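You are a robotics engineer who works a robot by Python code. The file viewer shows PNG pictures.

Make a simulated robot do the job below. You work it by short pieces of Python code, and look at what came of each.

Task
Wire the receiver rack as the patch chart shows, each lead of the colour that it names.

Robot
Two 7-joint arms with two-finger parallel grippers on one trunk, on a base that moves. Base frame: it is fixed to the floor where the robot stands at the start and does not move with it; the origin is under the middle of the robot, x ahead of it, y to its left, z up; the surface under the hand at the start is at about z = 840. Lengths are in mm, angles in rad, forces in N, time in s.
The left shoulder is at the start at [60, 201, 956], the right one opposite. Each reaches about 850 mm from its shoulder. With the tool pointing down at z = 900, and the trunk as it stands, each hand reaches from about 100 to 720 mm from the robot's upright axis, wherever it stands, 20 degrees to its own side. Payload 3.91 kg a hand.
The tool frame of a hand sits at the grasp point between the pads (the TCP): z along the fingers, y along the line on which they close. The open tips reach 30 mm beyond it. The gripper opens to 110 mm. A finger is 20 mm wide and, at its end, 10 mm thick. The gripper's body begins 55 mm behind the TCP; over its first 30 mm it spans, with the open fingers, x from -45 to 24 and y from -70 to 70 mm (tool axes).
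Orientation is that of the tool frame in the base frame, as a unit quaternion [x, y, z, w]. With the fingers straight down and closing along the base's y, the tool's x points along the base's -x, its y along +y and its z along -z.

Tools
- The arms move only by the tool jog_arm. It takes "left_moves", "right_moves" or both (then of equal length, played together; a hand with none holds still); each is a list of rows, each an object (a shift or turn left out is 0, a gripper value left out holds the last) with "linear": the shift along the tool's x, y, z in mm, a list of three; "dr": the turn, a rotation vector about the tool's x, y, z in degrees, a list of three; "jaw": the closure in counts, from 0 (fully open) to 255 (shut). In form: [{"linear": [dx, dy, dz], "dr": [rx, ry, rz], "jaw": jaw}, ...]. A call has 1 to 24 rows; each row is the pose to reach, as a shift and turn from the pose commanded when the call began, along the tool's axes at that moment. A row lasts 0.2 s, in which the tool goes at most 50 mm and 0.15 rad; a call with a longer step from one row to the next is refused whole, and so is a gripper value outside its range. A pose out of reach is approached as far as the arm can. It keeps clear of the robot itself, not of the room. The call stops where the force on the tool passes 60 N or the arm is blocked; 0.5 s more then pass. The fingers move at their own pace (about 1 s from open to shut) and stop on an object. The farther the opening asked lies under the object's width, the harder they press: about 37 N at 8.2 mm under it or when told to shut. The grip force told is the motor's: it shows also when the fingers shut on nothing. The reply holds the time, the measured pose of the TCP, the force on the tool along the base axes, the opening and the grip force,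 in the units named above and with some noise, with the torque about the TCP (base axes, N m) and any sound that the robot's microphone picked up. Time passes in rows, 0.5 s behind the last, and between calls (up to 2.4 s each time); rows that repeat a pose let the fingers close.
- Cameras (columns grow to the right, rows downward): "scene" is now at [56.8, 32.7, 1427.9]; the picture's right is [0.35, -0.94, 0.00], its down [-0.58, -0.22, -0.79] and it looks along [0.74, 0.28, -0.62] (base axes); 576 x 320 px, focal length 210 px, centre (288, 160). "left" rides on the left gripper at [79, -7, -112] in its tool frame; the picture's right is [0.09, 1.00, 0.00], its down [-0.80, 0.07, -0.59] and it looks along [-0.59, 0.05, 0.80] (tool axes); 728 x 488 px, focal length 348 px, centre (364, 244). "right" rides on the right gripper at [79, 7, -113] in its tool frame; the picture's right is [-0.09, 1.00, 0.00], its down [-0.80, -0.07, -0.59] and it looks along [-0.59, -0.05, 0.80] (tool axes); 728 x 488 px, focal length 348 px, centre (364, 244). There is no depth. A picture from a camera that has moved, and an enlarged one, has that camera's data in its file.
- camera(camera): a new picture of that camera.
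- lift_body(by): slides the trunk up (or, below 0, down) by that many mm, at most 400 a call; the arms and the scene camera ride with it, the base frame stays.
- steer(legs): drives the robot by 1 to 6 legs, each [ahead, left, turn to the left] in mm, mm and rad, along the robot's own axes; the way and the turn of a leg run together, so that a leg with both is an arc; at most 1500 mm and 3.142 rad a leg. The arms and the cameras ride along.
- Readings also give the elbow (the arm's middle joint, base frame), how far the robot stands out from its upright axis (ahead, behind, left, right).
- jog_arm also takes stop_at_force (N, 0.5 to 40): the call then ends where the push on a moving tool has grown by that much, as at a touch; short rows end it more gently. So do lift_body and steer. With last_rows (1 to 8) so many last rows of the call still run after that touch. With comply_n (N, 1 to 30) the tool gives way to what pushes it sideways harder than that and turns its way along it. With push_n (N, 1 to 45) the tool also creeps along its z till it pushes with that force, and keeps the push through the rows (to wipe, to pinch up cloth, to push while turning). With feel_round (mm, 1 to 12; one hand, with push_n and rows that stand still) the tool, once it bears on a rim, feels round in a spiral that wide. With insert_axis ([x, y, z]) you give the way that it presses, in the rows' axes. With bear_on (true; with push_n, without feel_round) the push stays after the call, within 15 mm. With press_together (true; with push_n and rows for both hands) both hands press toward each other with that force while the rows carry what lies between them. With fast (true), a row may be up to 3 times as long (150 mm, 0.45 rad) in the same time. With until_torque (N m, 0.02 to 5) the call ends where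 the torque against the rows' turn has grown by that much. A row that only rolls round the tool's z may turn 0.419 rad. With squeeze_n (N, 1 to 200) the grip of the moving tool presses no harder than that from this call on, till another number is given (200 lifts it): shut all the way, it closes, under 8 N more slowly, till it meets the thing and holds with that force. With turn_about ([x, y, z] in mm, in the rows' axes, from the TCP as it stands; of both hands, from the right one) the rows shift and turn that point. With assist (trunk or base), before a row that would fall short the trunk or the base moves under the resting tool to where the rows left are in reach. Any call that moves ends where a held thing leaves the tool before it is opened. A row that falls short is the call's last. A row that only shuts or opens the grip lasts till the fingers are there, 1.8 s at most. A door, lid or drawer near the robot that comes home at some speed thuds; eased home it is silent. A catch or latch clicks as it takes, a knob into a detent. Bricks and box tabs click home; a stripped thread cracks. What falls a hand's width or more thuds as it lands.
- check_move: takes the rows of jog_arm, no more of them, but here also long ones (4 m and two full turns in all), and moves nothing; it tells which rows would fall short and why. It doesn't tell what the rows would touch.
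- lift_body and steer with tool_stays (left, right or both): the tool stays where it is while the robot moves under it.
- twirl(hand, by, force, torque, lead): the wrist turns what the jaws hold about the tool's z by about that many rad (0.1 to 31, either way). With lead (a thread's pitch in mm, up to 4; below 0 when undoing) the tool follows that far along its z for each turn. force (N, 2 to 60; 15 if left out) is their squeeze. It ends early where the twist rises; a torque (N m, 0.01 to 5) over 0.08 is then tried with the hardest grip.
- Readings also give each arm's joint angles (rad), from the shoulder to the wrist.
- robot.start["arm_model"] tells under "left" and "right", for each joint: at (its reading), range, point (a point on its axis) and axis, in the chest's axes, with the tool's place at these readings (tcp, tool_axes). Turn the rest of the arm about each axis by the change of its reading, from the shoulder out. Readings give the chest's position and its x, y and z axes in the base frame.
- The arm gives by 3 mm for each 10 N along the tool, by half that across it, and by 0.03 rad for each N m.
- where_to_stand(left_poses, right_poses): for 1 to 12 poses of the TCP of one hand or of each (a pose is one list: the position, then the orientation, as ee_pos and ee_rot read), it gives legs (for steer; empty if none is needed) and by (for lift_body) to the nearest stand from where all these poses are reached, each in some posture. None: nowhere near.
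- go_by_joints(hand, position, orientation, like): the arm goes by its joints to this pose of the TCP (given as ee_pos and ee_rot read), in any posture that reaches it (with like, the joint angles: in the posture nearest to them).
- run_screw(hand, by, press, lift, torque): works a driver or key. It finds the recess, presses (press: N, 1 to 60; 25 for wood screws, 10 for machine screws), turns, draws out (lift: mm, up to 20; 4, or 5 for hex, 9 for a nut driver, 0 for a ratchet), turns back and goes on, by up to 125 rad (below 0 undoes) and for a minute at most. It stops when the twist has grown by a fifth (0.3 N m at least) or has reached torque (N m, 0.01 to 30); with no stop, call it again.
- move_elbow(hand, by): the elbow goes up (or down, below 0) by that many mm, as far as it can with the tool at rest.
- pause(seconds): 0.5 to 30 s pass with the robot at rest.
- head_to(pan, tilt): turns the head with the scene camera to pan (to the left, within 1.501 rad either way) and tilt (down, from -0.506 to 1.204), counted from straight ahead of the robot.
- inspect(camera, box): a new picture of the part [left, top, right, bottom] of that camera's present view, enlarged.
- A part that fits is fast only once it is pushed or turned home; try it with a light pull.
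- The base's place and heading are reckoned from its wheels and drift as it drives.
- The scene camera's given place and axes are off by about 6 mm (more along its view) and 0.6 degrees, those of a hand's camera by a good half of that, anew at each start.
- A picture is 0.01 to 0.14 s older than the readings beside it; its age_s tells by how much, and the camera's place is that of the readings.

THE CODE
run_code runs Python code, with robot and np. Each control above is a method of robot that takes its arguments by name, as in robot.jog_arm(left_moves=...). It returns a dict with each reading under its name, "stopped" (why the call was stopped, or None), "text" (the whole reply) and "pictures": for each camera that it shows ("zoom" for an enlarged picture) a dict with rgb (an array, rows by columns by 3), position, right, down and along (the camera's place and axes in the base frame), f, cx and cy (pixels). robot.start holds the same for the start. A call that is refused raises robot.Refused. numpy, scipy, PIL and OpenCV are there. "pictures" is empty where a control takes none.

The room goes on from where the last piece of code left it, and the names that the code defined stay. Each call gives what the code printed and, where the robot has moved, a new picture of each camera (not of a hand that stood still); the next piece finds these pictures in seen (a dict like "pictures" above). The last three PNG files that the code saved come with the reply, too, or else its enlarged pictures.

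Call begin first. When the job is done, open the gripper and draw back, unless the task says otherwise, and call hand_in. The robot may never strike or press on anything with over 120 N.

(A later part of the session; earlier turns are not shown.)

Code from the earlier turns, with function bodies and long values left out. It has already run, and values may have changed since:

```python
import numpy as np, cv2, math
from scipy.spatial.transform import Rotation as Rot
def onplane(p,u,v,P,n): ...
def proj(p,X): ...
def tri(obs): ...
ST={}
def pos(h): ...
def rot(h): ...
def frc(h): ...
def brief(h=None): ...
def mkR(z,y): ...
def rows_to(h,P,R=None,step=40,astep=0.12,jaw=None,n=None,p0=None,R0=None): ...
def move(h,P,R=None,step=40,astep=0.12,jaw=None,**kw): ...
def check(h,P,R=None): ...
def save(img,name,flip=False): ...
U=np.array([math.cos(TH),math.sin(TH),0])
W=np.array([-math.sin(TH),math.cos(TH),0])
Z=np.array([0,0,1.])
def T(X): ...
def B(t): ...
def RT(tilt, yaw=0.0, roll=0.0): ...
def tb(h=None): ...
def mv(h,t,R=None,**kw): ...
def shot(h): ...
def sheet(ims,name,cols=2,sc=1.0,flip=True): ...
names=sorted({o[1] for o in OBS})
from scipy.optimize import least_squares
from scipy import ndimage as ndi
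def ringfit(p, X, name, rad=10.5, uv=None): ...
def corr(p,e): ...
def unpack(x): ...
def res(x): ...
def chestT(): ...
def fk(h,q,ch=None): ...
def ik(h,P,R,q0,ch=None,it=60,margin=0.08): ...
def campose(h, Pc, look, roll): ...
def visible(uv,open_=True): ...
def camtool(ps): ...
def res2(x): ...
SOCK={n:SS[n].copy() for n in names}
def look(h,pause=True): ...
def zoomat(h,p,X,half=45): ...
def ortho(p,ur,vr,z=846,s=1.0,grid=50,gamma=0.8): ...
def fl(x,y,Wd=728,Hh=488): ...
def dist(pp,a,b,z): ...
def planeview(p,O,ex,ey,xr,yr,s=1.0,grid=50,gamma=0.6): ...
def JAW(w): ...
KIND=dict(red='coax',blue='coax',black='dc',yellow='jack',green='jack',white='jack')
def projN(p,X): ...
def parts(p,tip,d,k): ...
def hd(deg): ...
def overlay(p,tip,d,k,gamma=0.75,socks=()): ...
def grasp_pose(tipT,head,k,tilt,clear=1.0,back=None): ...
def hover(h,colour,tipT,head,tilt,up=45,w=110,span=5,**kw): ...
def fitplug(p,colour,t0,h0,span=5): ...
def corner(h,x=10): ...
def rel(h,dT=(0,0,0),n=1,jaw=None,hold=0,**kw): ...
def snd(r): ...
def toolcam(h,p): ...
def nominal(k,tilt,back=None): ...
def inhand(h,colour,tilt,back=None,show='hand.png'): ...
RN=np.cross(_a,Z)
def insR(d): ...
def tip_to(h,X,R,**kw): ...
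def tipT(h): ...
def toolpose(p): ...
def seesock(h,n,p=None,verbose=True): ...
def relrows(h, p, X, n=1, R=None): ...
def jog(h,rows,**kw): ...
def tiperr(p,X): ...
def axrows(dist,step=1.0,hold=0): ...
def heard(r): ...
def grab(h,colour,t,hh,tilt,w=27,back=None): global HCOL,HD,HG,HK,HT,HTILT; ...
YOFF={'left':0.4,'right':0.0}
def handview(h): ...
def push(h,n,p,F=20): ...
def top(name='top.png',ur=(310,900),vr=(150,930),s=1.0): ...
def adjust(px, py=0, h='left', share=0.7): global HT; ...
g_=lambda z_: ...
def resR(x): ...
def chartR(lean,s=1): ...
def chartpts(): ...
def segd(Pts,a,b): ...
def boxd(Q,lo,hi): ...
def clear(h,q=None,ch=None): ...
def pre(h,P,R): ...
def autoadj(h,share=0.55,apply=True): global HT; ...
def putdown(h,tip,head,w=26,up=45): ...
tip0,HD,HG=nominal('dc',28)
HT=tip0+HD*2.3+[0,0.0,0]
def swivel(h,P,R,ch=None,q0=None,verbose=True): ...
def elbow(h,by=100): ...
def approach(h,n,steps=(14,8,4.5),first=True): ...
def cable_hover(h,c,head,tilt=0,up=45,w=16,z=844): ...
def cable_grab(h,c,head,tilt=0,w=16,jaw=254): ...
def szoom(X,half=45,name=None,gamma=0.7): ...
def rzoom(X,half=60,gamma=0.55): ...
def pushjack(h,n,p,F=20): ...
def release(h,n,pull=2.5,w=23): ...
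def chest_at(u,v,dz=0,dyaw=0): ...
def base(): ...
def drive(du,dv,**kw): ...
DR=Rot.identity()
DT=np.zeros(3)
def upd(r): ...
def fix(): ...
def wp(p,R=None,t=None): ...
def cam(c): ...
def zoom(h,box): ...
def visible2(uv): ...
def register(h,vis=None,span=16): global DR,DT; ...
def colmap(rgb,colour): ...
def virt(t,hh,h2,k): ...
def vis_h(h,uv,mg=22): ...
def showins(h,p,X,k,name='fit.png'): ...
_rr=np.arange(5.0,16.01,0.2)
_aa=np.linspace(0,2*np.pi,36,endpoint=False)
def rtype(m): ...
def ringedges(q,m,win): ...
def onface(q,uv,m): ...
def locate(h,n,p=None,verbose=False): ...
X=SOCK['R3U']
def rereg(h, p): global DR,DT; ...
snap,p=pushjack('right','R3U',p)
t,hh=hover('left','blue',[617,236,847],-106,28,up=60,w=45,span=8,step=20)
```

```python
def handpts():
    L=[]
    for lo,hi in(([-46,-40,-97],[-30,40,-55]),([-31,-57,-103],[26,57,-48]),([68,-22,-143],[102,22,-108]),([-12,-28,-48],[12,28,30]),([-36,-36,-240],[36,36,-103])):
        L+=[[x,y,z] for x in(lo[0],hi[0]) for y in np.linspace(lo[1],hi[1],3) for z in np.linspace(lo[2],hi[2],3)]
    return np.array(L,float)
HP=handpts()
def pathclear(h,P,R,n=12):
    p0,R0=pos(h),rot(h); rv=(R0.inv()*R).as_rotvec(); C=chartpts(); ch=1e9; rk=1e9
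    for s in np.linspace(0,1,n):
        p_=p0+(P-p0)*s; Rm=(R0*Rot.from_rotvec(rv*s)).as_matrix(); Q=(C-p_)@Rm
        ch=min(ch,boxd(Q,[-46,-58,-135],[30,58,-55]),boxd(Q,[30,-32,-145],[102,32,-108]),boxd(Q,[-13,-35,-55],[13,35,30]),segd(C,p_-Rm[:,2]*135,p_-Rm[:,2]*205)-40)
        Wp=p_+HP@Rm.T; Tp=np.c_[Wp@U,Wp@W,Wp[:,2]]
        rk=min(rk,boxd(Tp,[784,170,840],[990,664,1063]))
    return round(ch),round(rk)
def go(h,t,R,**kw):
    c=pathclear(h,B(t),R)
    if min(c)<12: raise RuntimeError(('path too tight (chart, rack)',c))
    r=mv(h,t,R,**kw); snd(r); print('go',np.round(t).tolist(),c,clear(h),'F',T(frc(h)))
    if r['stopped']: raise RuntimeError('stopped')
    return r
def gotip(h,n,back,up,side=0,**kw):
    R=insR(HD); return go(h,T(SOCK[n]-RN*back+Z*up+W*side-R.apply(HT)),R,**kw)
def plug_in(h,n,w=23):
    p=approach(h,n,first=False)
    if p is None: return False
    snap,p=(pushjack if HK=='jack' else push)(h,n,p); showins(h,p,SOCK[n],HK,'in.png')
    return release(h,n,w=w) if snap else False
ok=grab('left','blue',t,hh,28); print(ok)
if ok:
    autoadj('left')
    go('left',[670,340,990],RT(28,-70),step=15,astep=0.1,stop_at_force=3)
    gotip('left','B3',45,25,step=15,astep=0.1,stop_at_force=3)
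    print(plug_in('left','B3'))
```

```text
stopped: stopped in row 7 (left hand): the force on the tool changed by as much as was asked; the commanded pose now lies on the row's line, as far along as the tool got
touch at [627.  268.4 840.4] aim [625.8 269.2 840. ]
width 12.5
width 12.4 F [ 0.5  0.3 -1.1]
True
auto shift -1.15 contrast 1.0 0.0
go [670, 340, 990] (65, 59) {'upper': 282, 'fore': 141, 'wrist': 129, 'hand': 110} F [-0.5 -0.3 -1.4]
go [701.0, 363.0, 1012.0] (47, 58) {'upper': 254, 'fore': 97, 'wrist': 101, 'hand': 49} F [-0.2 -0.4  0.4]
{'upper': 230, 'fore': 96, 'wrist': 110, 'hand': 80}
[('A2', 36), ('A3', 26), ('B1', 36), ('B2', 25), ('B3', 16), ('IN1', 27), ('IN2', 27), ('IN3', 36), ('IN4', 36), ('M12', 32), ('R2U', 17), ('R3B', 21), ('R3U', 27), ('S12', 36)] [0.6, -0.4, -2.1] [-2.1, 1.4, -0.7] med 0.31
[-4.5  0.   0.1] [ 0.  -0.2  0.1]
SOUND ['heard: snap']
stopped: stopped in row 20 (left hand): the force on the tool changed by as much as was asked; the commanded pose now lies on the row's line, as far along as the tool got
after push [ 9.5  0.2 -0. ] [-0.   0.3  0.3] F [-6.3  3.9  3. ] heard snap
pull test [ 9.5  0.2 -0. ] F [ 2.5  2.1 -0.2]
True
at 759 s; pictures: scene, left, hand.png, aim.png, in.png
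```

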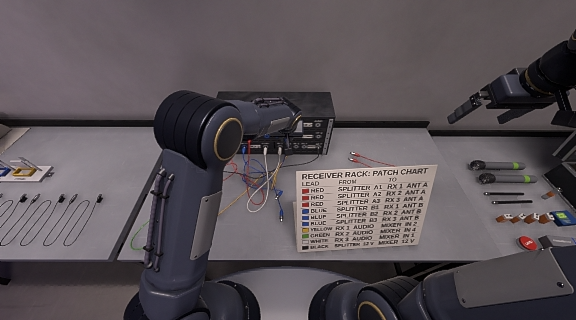

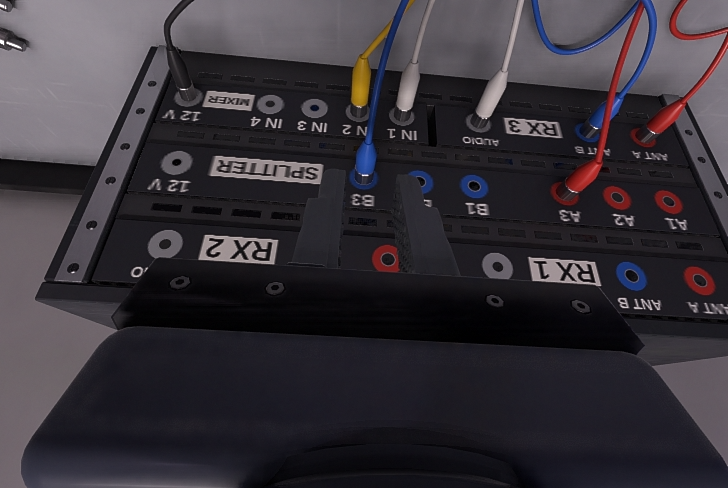

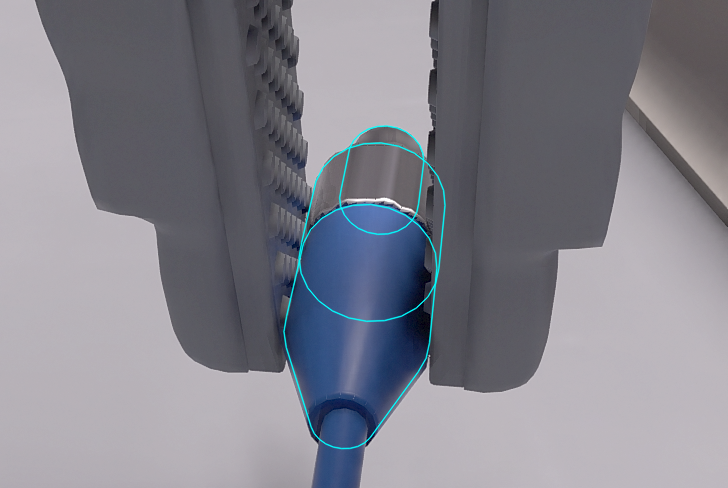

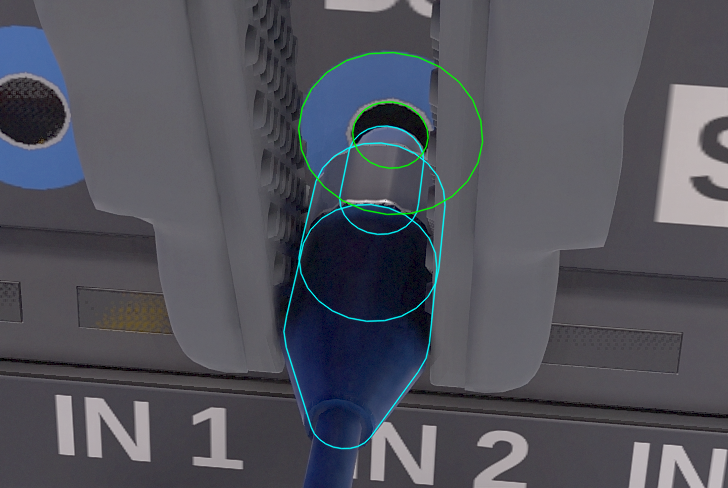

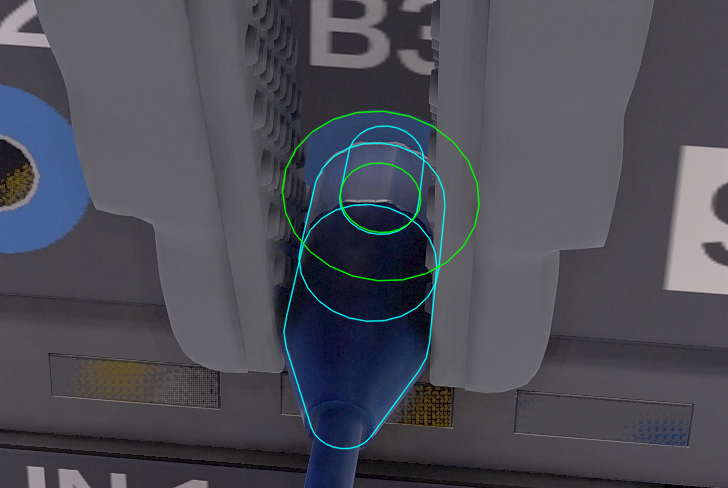

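```python
go('left',[640,440,1090],RT(20,0))
go('left',[480,460,1060],RT(-5,0),jaw=0); p=look('left')
zz=zoomat('left',p,B([540,420,846]),90)
save(ortho(zz,(430,660),(320,560),z=846,s=0.3,grid=20),'o1.png')
```

```text
go [640, 440, 1090] (52, 58) {'upper': 323, 'fore': 174, 'wrist': 142, 'hand': 92} F [-0.2  0.9  0.3]
go [480, 460, 1060] (66, 124) {'upper': 326, 'fore': 160, 'wrist': 117, 'hand': 71} F [ 0.5 -0.7 -0.6]
at 762 s; pictures: scene, left, o1.png
```

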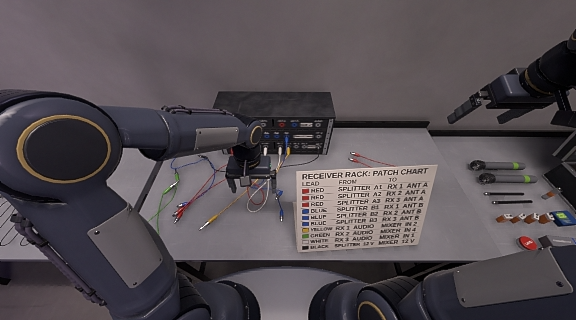

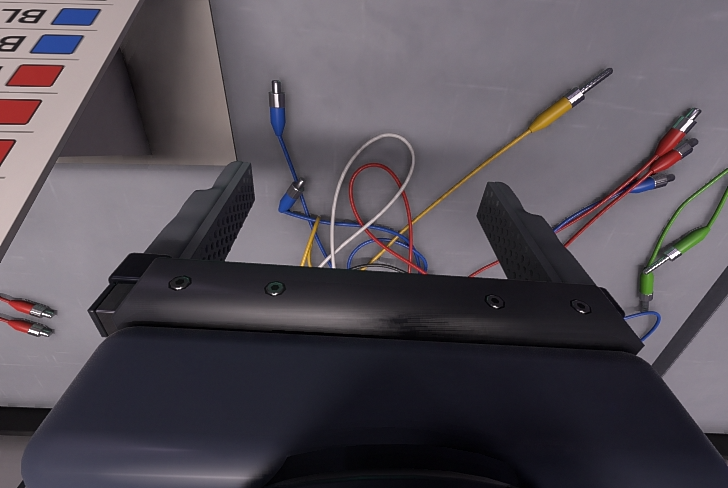

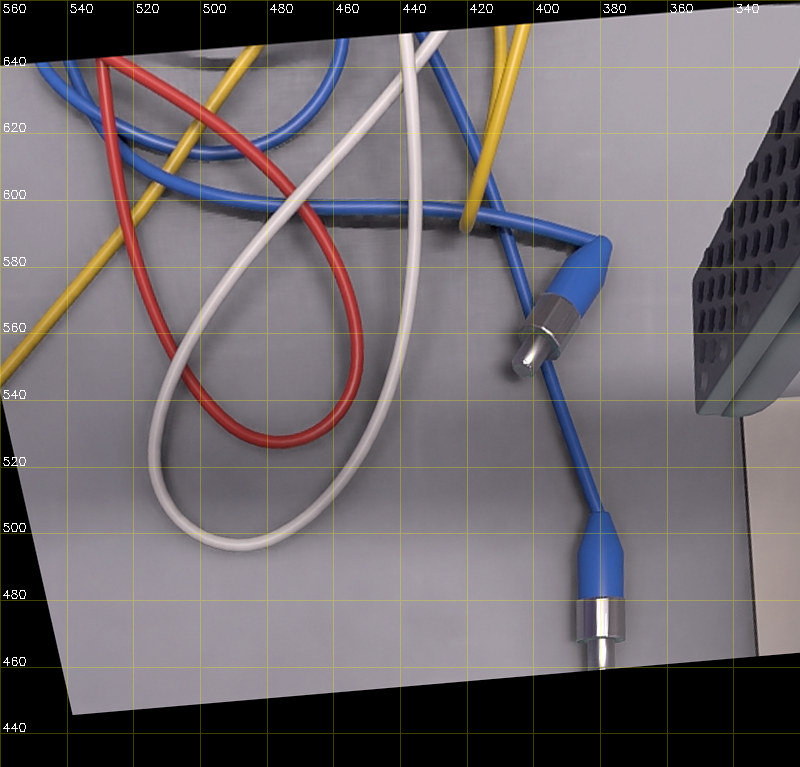

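```python
def nudge(h,a,b,head,z=845.5,tilt=0,F=3):
    R=RT(tilt,head); off=R.apply([10*(tilt>3),0,30])
    go(h,T(B([a[0],a[1],z+55])-off),R,jaw=255,step=25); rel(h,jaw=255,hold=1)
    r=move(h,B([a[0],a[1],z+14])-off,R,step=10,stop_at_force=F)
    r=move(h,B([a[0],a[1],z])-off,R,step=3,stop_at_force=F); print('start',corner(h,10*(tilt>3)))
    if not r['stopped']: r=move(h,B([b[0],b[1],z])-off,R,step=4,stop_at_force=F); print('end',corner(h,10*(tilt>3)))
    rel(h,(0,0,60),n=4)
go('left',[560,450,1040],RT(0,-90),jaw=255)
nudge('left',(553,423),(556,381),-90)
go('left',[600,420,1010],RT(10,-150),jaw=JAW(70)); p=look('left'); tb('left')
zz=zoomat('left',p,B([560,390,846]),80)
save(ortho(zz,(490,630),(320,470),z=847,s=0.25,grid=10),'o1.png')
```

```text
go [560, 450, 1040] (52, 169) {'upper': 325, 'fore': 148, 'wrist': 110, 'hand': 71} F [ 0.2 -0.3 -0.5]
go [553.0, 423.0, 930.0] (50, 169) {'upper': 283, 'fore': 65, 'wrist': 66, 'hand': 49} F [0.2 0.8 0.2]
start [554.4 421.5 844. ]
end [556.3 381.5 845.7]
go [600, 420, 1010] (19, 78) {'upper': 297, 'fore': 157, 'wrist': 124, 'hand': 103} F [-0.5 -0.4  0.2]
left T [ 599.8  420.2 1008.5] z [-0.15, -0.086, -0.985] y [0.502, -0.865, -0.001] F [-0.2 -1.1 -0.2] w 69.9 gf 0.1 q [-0.06, 0.88, 0.4, 1.42, -0.53, 1.2, -1.96] elb [ 416.8  628.  1344.7]
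at 778 s; pictures: scene, left, o1.png
```

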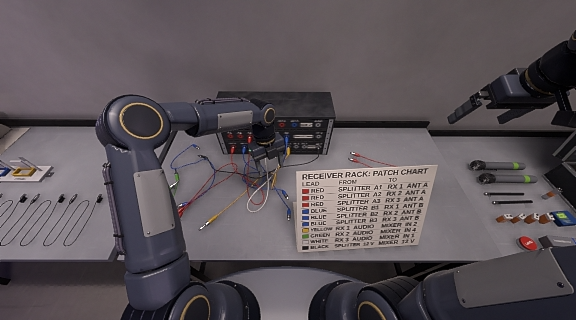

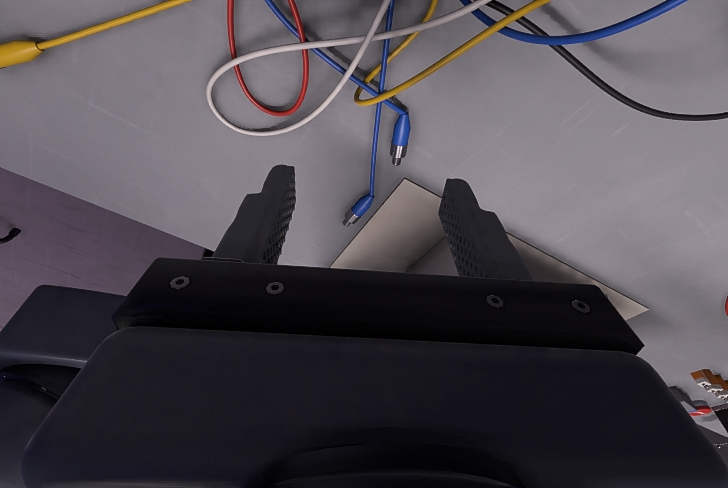

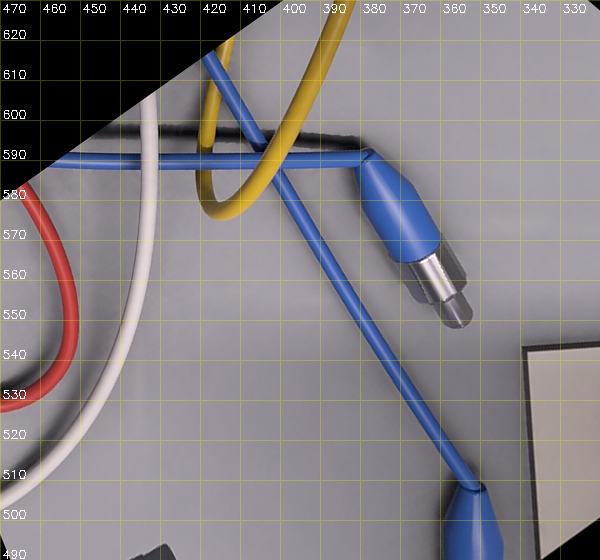

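```python
pre('left',*grasp_pose([550,354,847],-148,'coax',28))
t,hh=hover('left','blue',[550,354,847],-148,28,up=55,w=40,step=20); print(clear('left'))
ok=grab('left','blue',t+T(hd(hh+90))*1.5,hh,28,w=22); print(ok)
if ok: autoadj('left')
```

```text
pre True [0.02, 1.27, 0.42, 1.24, -0.43, 1.15, -2.05] {'upper': 236, 'fore': 141, 'wrist': 155, 'hand': 87}
plug [550.7 356.  847. ] -149.5
left T [581.5 374.7 929.2] z [-0.396, -0.246, -0.885] y [0.534, -0.846, -0.003] F [ 0.5 -0.4  0.2] w 40.2 gf 0.1 q [0.0, 1.15, 0.45, 1.28, -0.39, 1.23, -2.01] elb [ 467.9  614.8 1262.3]
{'upper': 254, 'fore': 140, 'wrist': 128, 'hand': 96}
stopped: stopped in row 5 (left hand): the force on the tool changed by as much as was asked; the commanded pose now lies on the row's line, as far along as the tool got
touch at [581.  370.7 843.3] aim [580.4 371.7 840. ]
HIGH
False
at 784 s; pictures: scene, left, fit.png
```

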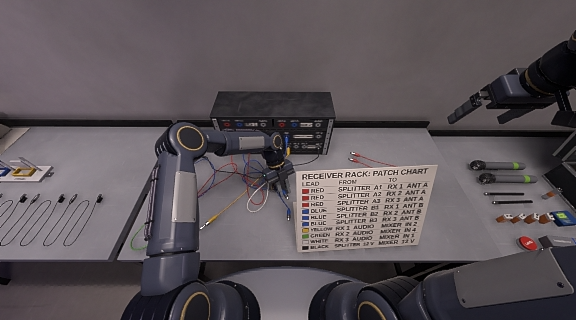

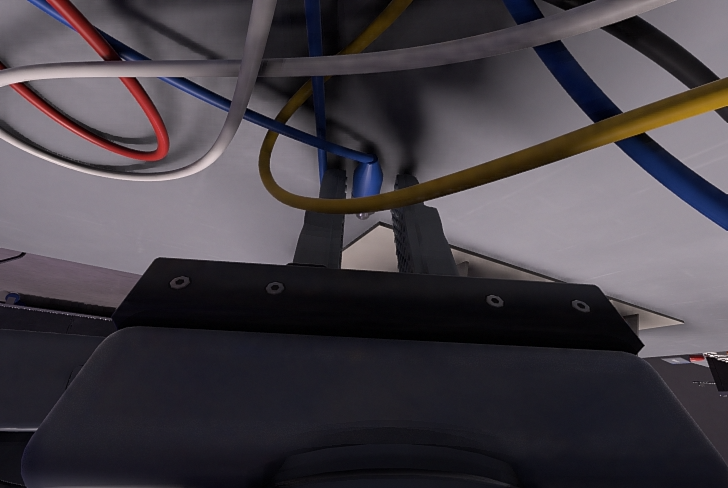

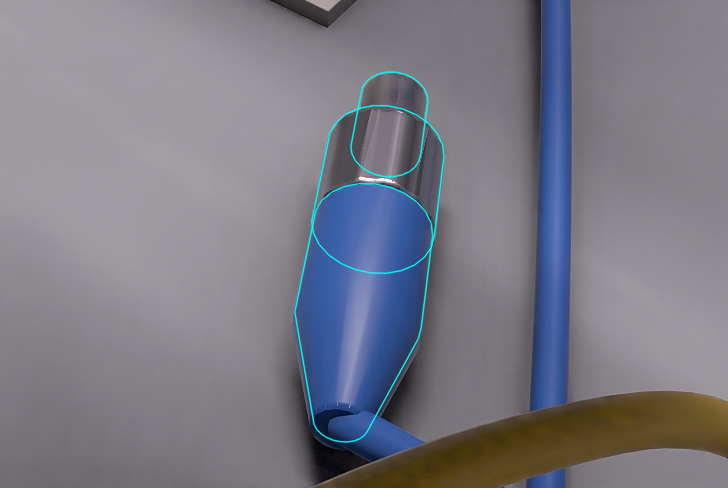

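```python
def finish_grab(h,colour,tilt,back=None):
    global HT,HD,HG,HK,HCOL,HTILT
    k=KIND[colour]
    r=rel(h,(0,0,0.5)); r=rel(h,jaw=255,hold=2); wd=ST[h+'_grip_width']; print('width',wd)
    tip0,HD,HG=nominal(k,tilt,back); HT=tip0+[0,YOFF[h],0]; HK=k; HCOL=colour; HTILT=tilt
    r=rel(h,(0,0,40),n=4); snd(r); print('width',ST[h+'_grip_width'],'F',T(frc(h)))
    return 10<wd<15
r=rel('left',(0,0,2)); r=rel('left',T(hd(hh+90))*5,n=2)
r=rel('left',(0,0,-10),n=5,stop_at_force=3); c=corner('left'); print(c)
if c[2]<842:
    ok=finish_grab('left','blue',28); autoadj('left')
```

```text
stopped: stopped in row 5 (left hand): the force on the tool changed by as much as was asked; the commanded pose now lies on the row's line, as far along as the tool got
[582.8 367.6 839.9]
width 12.9
width 12.9 F [-0.   1.1 -1. ]
auto shift -2.95 contrast 1.0 0.0
at 789 s; pictures: scene, left, hand.png
```

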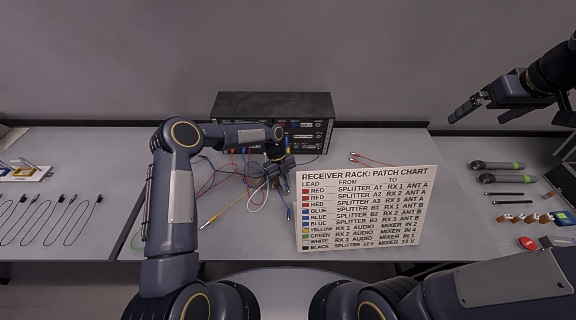

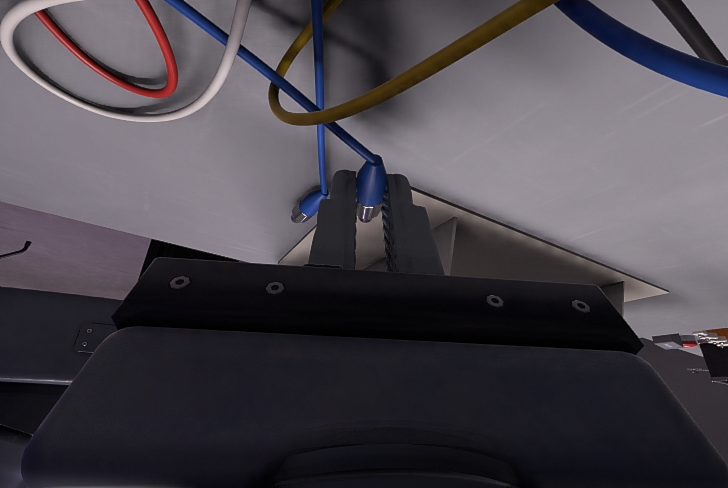

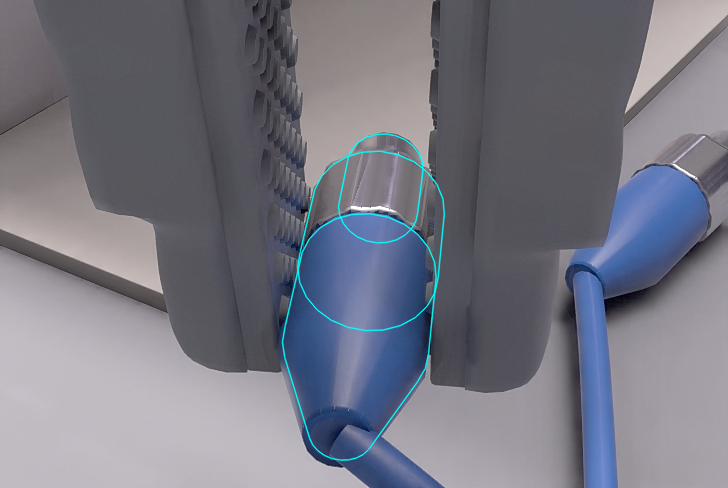

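```python
go('left',[630,420,980],RT(28,-90),step=12,astep=0.1,stop_at_force=3)
gotip('left','B2',55,25,step=12,astep=0.1,stop_at_force=3)
autoadj('left',apply=False)
print(plug_in('left','B2'))
```

```text
go [630, 420, 980] (92, 50) {'upper': 311, 'fore': 190, 'wrist': 163, 'hand': 118} F [ 0.2 -0.3 -0.3]
go [692.0, 405.0, 1012.0] (57, 67) {'upper': 258, 'fore': 106, 'wrist': 109, 'hand': 57} F [-0.3  0.1 -0.6]
auto shift -0.35 contrast 0.96 0.0
{'upper': 231, 'fore': 108, 'wrist': 123, 'hand': 89}
[('A1', 36), ('A2', 36), ('A3', 27), ('B1', 25), ('B2', 15), ('B3', 27), ('IN1', 27), ('IN2', 20), ('IN3', 36), ('IN4', 36), ('M12', 30), ('R3B', 27), ('R3U', 27), ('S12', 28)] [0.6, 0.5, -3.1] [-2.7, 1.7, -2.1] med 0.32
[-4.9  0.5  0.1] [-0.   0.   0.2]
SOUND ['heard: snap']
stopped: stopped in row 20 (left hand): the force on the tool changed by as much as was asked; the commanded pose now lies on the row's line, as far along as the tool got
after push [10.2  0.3 -0.3] [-0.   0.4  0.3] F [-5.8 -0.7 -0.8] heard snap
pull test [10.2  0.3 -0.3] F [ 2.9 -0.8 -2.8]
True
at 814 s; pictures: scene, left, hand.png, aim.png, in.png
```

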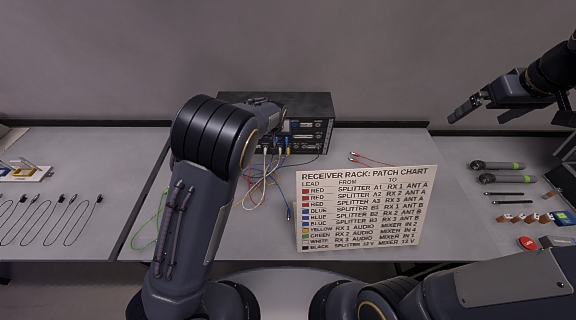

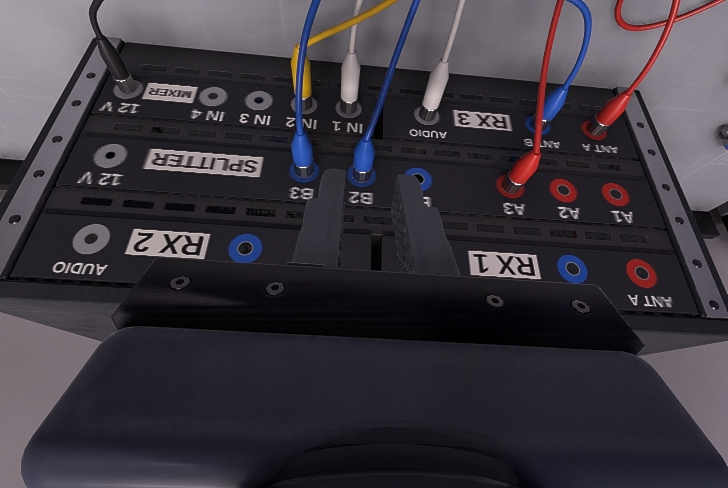

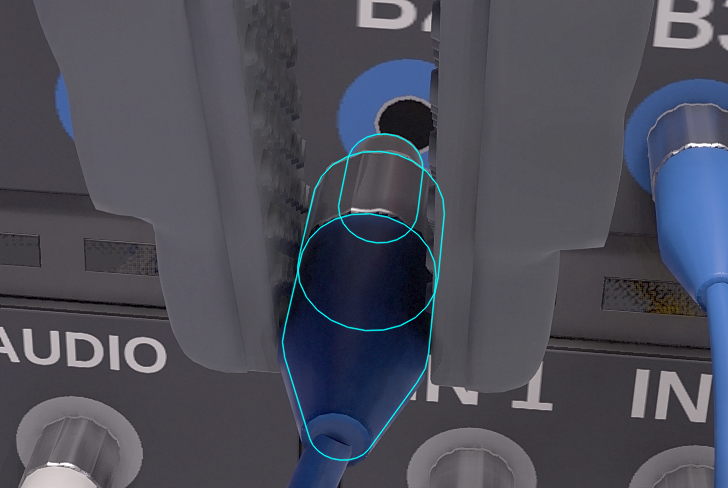

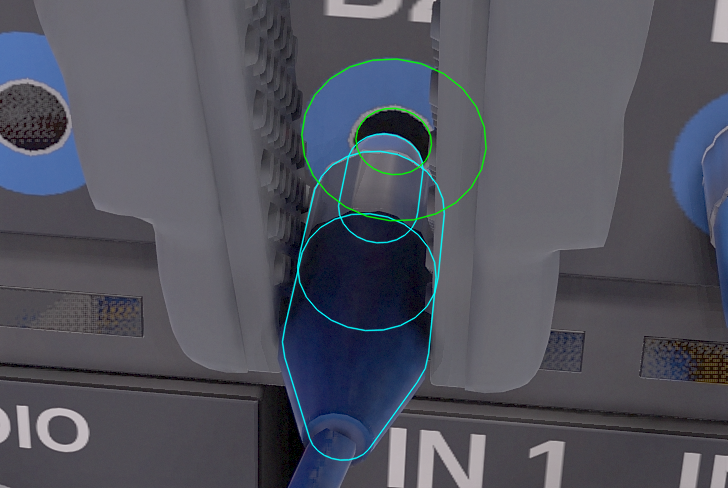

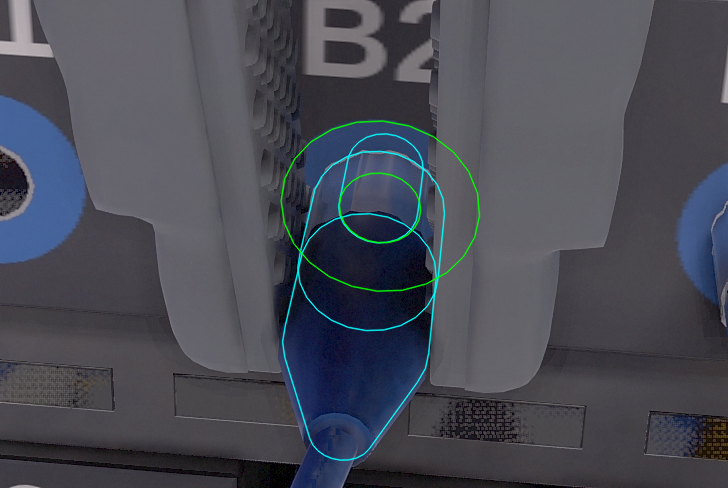

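```python
def plug_in(h,n,w=23):
    i0=handview(h)
    X=SOCK[n]; R=insR(HD)
    r=tip_to(h,X-RN*22,R,step=12,stop_at_force=6); print(clear(h))
    if r['stopped']: return False
    for s in(14,8,4.5):
        p=locate(h,n); r=jog(h,relrows(h,p,X-RN*s,1))
    for it in range(3):
        p=locate(h,n); e_,a_=tiperr(p,X); print(e_,a_)
        if np.hypot(e_[1],e_[2])<0.6 or it==2: break
        r=jog(h,relrows(h,p,X-RN*4.5,1))
    i1=showins(h,p,X,HK,None)
    snap,p=(pushjack if HK=='jack' else push)(h,n,p); i2=showins(h,p,X,HK,None)
    sheet([i[:,180:560] for i in(i0,i1,i2)],'in.png',3,sc=0.8)
    return release(h,n,w=w) if snap else False
go('left',[640,470,1110],RT(20,0))
go('left',[500,480,1170],RT(-3,0),jaw=0); p=look('left')
save(ortho(p,(430,790),(300,660),z=846,s=0.42,grid=50),'o1.png')
```

```text
go [640, 470, 1110] (69, 55) {'upper': 324, 'fore': 208, 'wrist': 175, 'hand': 130} F [ 0.7 -0.2 -0.5]
go [500, 480, 1170] (115, 126) {'upper': 324, 'fore': 264, 'wrist': 209, 'hand': 119} F [-0.4  1.3  0.1]
at 817 s; pictures: scene, left, o1.png
```

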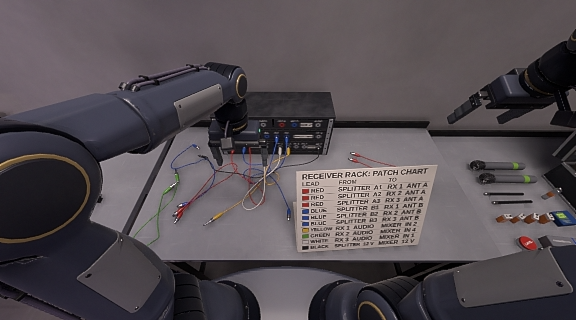

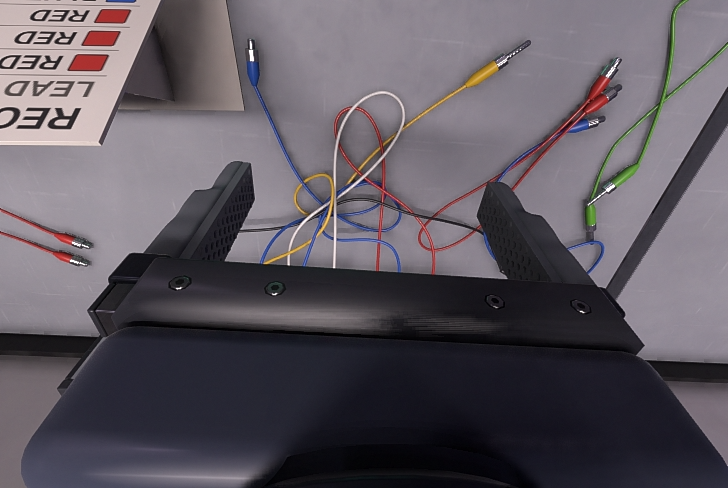

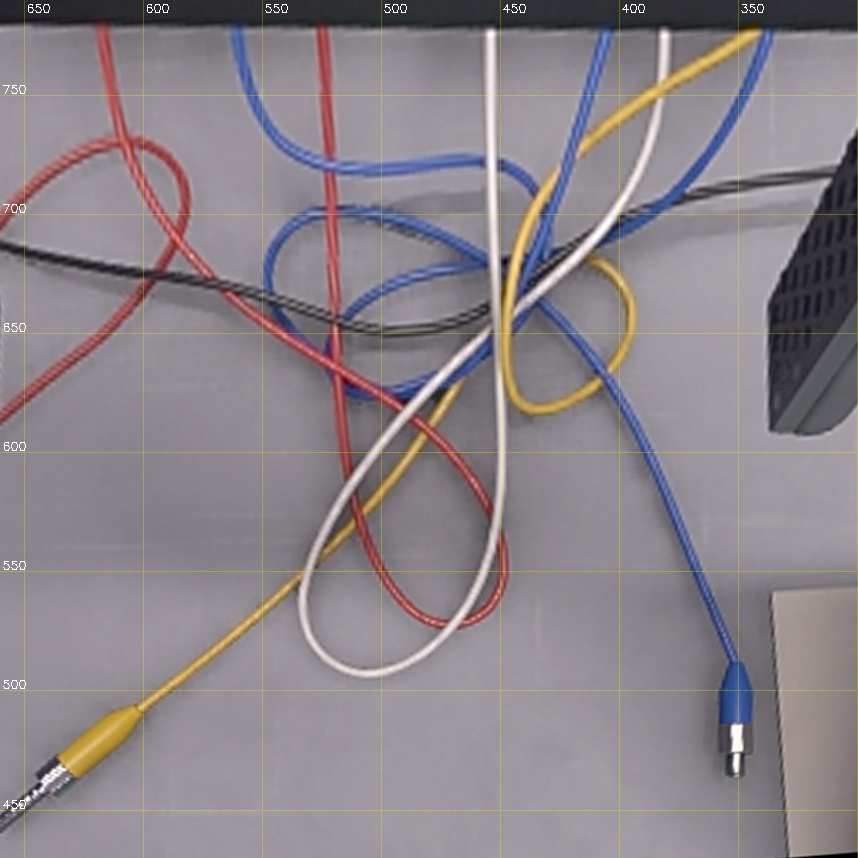

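```python
go('left',[560,460,1080],RT(10,-90))
go('left',[560,420,1030],RT(22,-175),jaw=JAW(40)); tb('left')
pre('left',*grasp_pose([464,351,847],-180,'coax',28))
t,hh=hover('left','blue',[464,351,847],-180,28,up=55,w=40,step=20); print(clear('left'))
P,R=grasp_pose(t,hh,'coax',28,clear=0)
r=move('left',P+Z*22,R,jaw=JAW(24),step=15)
r=move('left',P+Z*5.5,R,step=3,stop_at_force=3); print(corner('left'),clear('left'))
r=rel('left',(0,16,0),n=5,stop_at_force=3)
r=rel('left',(0,0,-11),n=6,stop_at_force=3); c=corner('left'); print(c)
if c[2]<842:
    ok=finish_grab('left','blue',28); autoadj('left')
```

```text
go [560, 460, 1080] (96, 177) {'upper': 324, 'fore': 205, 'wrist': 157, 'hand': 100} F [-1.2 -0.3 -0.2]
go [560, 420, 1030] (56, 92) {'upper': 285, 'fore': 159, 'wrist': 115, 'hand': 55} F [ 0.3 -0.7 -0.5]
left T [ 560.9  421.1 1029. ] z [-0.373, -0.037, -0.927] y [0.098, -0.995, -0.0] F [ 0.3 -0.7 -0.5] w 39.9 gf 0.0 q [-0.31, 0.85, 0.03, 1.38, -0.18, 1.38, -2.58] elb [ 400.4  569.3 1371.2]
pre True [-0.35, 1.21, 0.05, 1.41, -0.18, 1.11, -2.55] {'upper': 190, 'fore': 45, 'wrist': 78, 'hand': 37}
plug [462.1 352.3 847. ] -178.9
left T [501.6 351.5 927.9] z [-0.467, 0.003, -0.884] y [-0.004, -1.0, -0.001] F [-0.5 -0.3  0.1] w 39.9 gf 0.1 q [-0.38, 1.08, 0.07, 1.46, -0.16, 1.2, -2.54] elb [ 438.2  518.2 1320.9]
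{'upper': 224, 'fore': 52, 'wrist': 51, 'hand': 40}
[494.7 353.8 845.7] {'upper': 196, 'fore': 45, 'wrist': 73, 'hand': 40}
stopped: stopped in row 5 (left hand): the force on the tool changed by as much as was asked; the commanded pose now lies on the row's line, as far along as the tool got
[496.  369.1 841.2]
width 12.7
width 12.7 F [-0.4  0.3  0.1]
auto shift 6.35 contrast 0.99 0.78
at 835 s; pictures: scene, left, fit.png, hand.png
```

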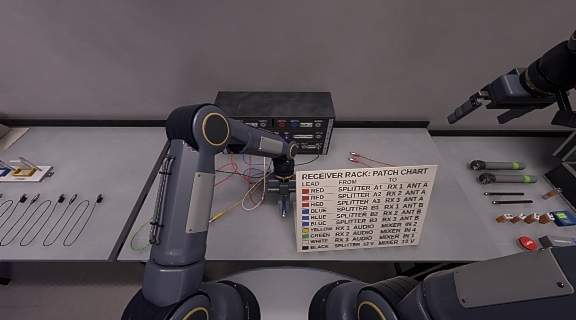

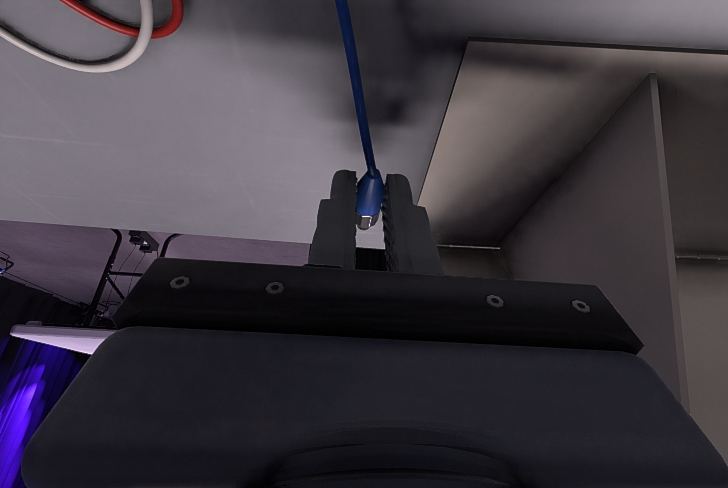

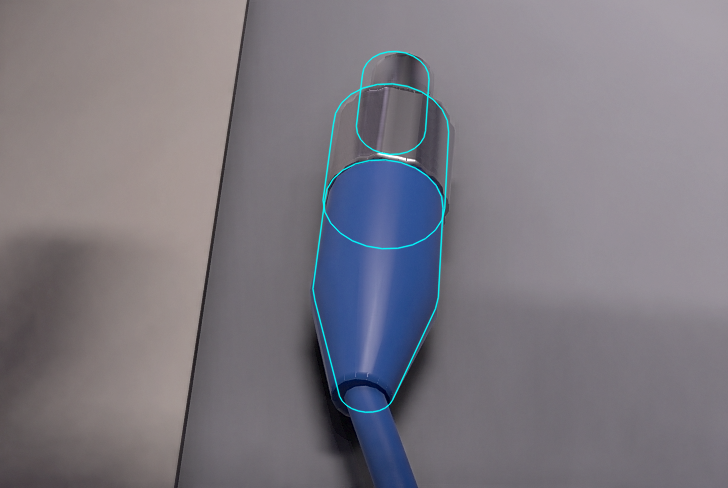

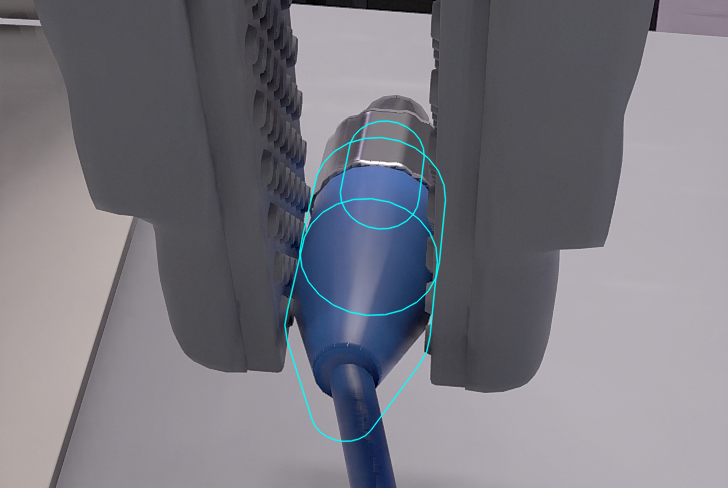

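```python
HT=HT+HD*6
putdown('left',(475,385),-170,w=28)
t,hh=hover('left','blue',[475,385,847],-170,28,up=55,w=40,step=20,span=7); print(clear('left'))
ok=grab('left','blue',t,hh,28); print(ok)
if ok: autoadj('left')
```

```text
stopped: stopped in row 6 (left hand): the force on the tool changed by as much as was asked; the commanded pose now lies on the row's line, as far along as the tool got
down at [513.9 390.4 839.9]
plug [473.  387.2 847. ] -178.9
left T [514.  392.2 924.7] z [-0.463, -0.075, -0.883] y [0.168, -0.986, -0.005] F [1.  0.3 0.4] w 39.6 gf 0.0 q [-0.27, 1.03, 0.06, 1.5, -0.14, 1.16, -2.49] elb [ 441.9  555.5 1325. ]
{'upper': 248, 'fore': 89, 'wrist': 81, 'hand': 62}
stopped: stopped in row 6 (left hand): the force on the tool changed by as much as was asked; the commanded pose now lies on the row's line, as far along as the tool got
touch at [505.1 388.5 840. ] aim [506.5 387.8 840. ]
width 12.7
width 12.7 F [ 1.2  0.4 -0.4]
True
auto shift -1.45 contrast 1.0 0.0
at 850 s; pictures: scene, left, fit.png, hand.png
```

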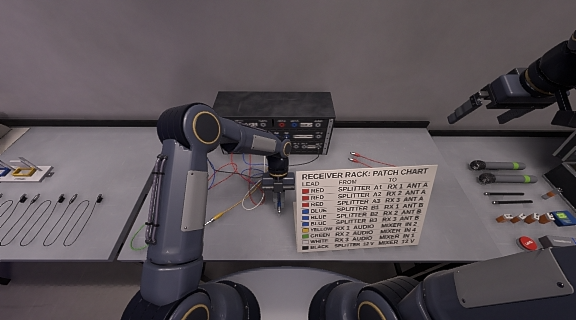

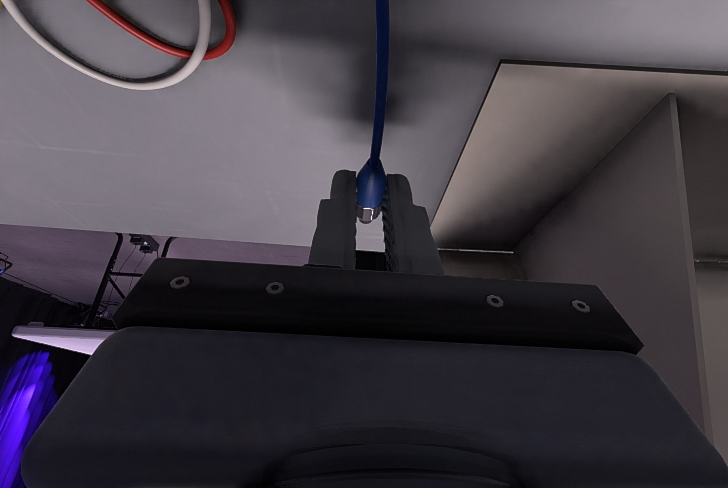

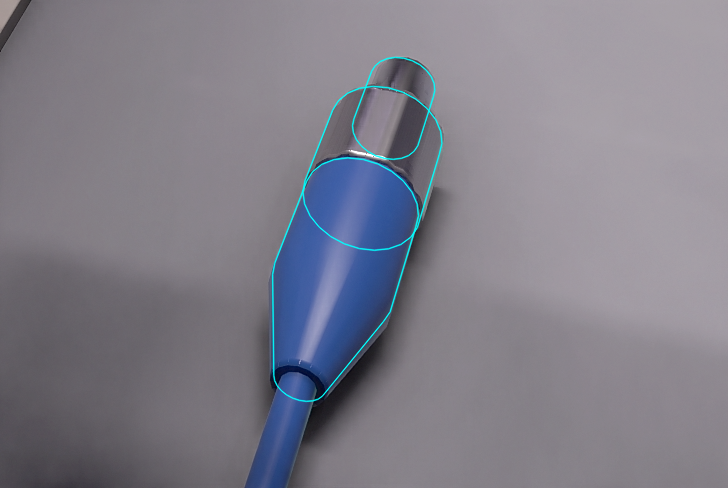

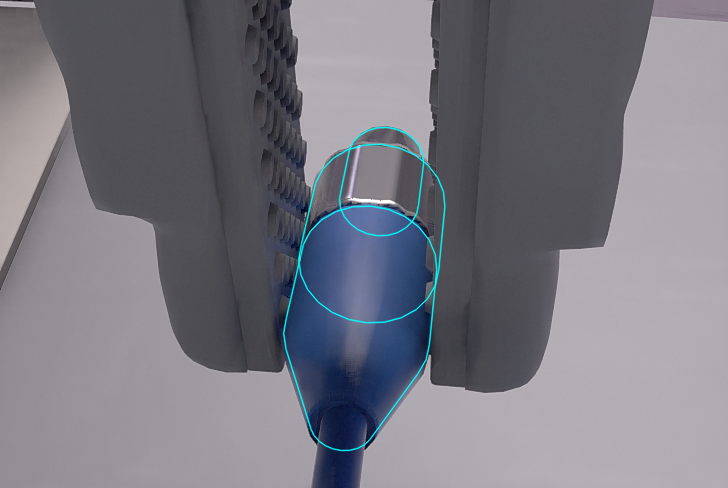

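```python
go('left',[600,400,990],RT(28,-120),step=12,astep=0.1,stop_at_force=3)
go('left',[670,370,1050],RT(28,-40),step=12,astep=0.1,stop_at_force=3)
gotip('left','R2B',42,8,step=10,astep=0.1,stop_at_force=3)
print(plug_in('left','R2B'))
```

```text
go [600, 400, 990] (59, 80) {'upper': 285, 'fore': 180, 'wrist': 145, 'hand': 106} F [0.3 0.7 0.6]
go [670, 370, 1050] (89, 77) {'upper': 290, 'fore': 143, 'wrist': 120, 'hand': 91} F [-0.3 -0.1  0.2]
go [704.0, 332.0, 1060.0] (50, 55) {'upper': 241, 'fore': 124, 'wrist': 123, 'hand': 59} F [ 0.2  0.6 -0.3]
{'upper': 225, 'fore': 123, 'wrist': 136, 'hand': 73}
[-4.3 -0.   0.2] [ 0.  -0.2  0.1]
SOUND ['heard: snap']
stopped: stopped in row 19 (left hand): the force on the tool changed by as much as was asked; the commanded pose now lies on the row's line, as far along as the tool got
after push [9.2 0.6 0.2] [ 0.  -0.2  0.4] F [-5.5  1.1  2.7] heard snap
pull test [9.1 0.6 0.2] F [ 3.2  0.2 -0.6]
True
at 878 s; pictures: scene, left, in.png
```

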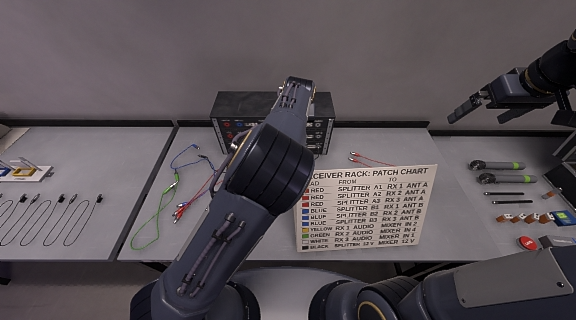

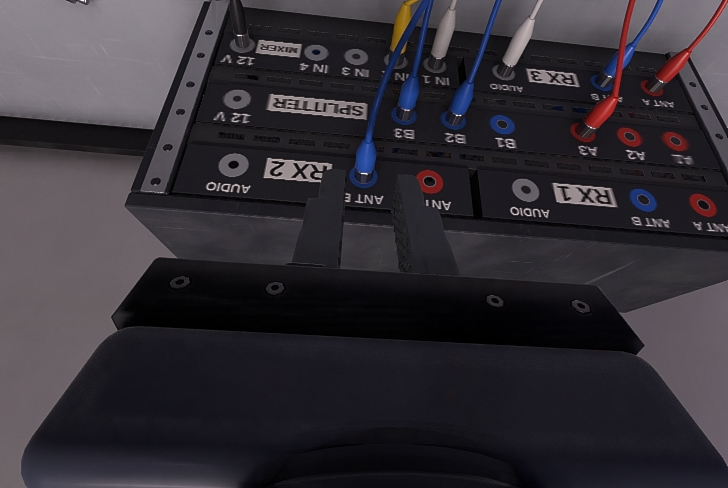

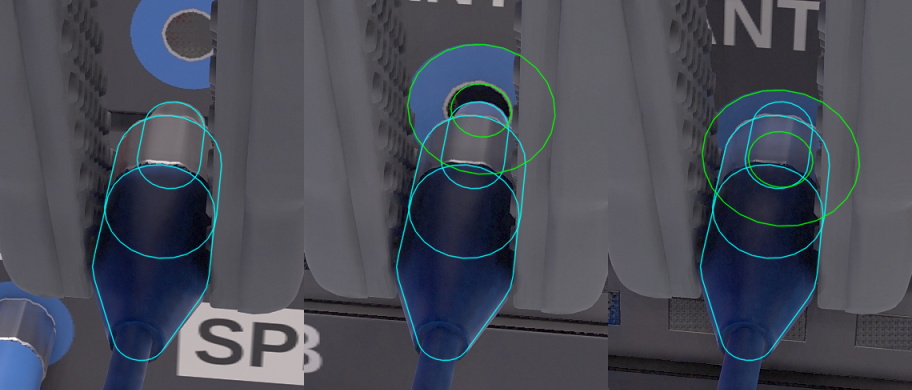

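```python
go('left',[640,520,1140],RT(20,0))
go('left',[580,700,1120],RT(3,0),jaw=0); p=look('left')
save(ortho(p,(500,860),(520,920),z=846,s=0.45,grid=50),'o1.png')
zz=zoomat('left',p,B([700,700,846]),60); save(overlay(zz,None,None,None,0.7),'z.png',True)
```

```text
go [640, 520, 1140] (84, 65) {'upper': 321, 'fore': 260, 'wrist': 227, 'hand': 179} F [-0.  -0.1  0.4]
go [580, 700, 1120] (181, 135) {'upper': 325, 'fore': 366, 'wrist': 364, 'hand': 321} F [-0.3 -0.4  0.4]
at 882 s; pictures: scene, left, o1.png, z.png
```

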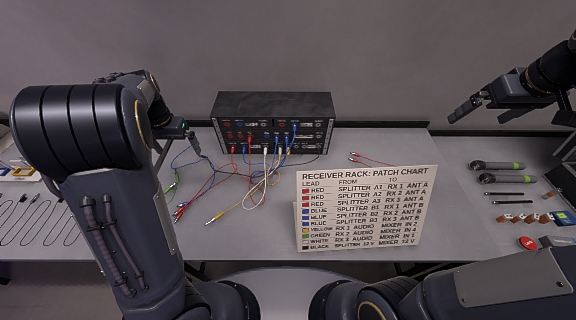

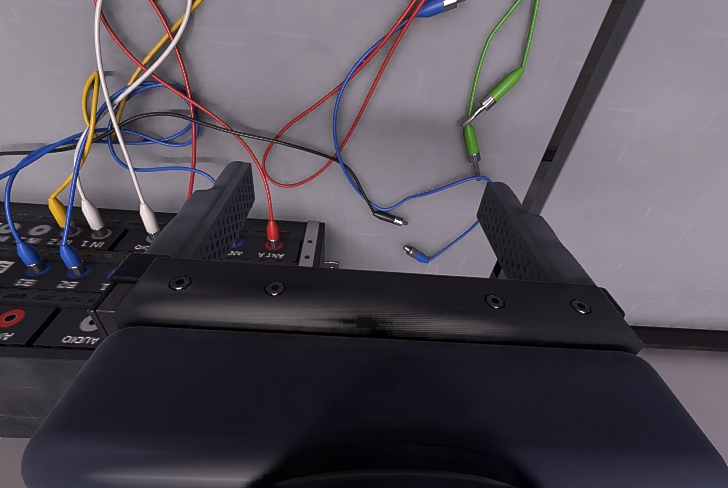

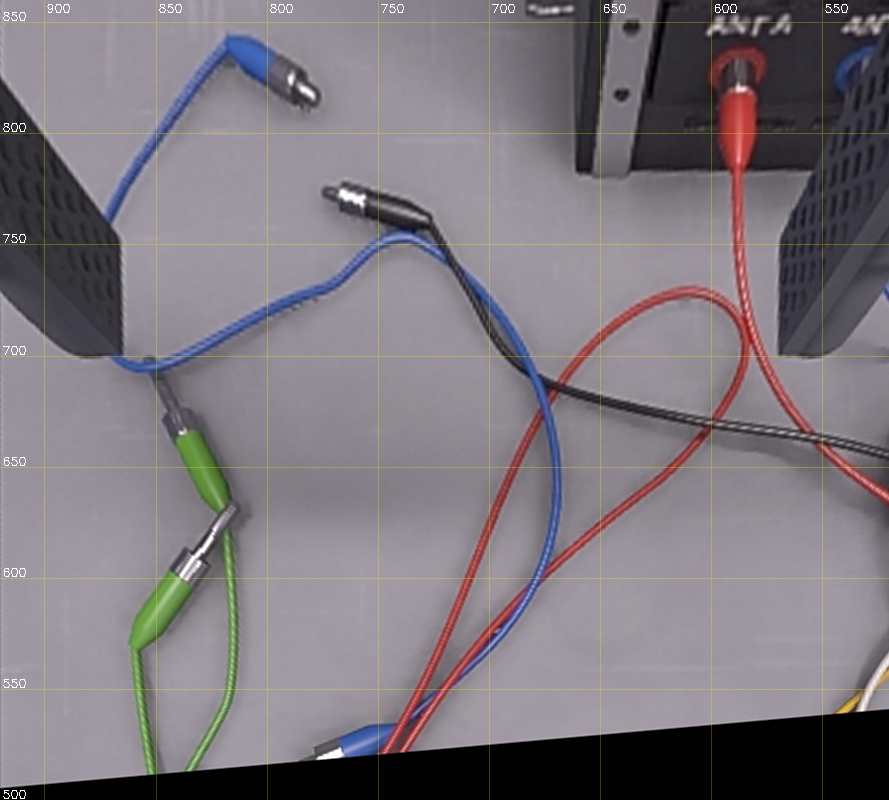

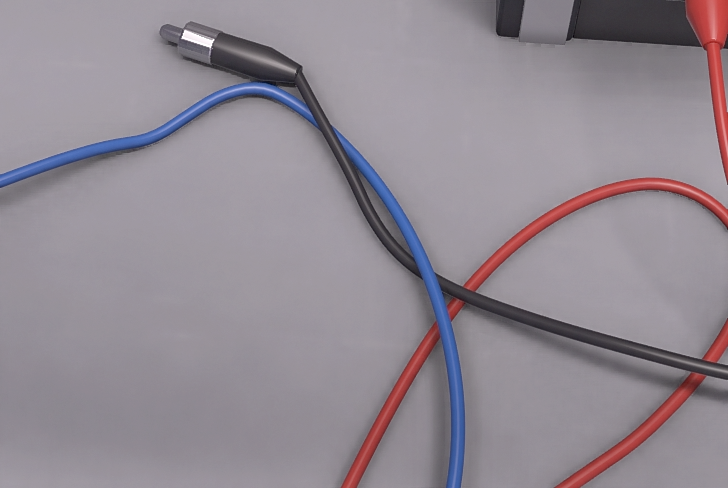

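```python
go('left',[660,660,1020],RT(10,-100),jaw=JAW(20))
p=cable_hover('left',(679,636),-103,tilt=12,up=55,w=22,z=849)
```

```text
go [660, 660, 1020] (301, 65) {'upper': 309, 'fore': 336, 'wrist': 352, 'hand': 319} F [-0.7 -1.  -0.2]
left T [679.6 632.5 927.2] z [-0.046, -0.199, -0.979] y [0.975, -0.223, -0.001] F [ 0.1 -0.2  0.2] w 22.0 gf 0.1 q [-0.03, 0.98, -0.4, 1.2, 0.2, 1.03, -2.11] elb [ 441.6  624.2 1314.3]
at 888 s; pictures: scene, left, o1.png
```

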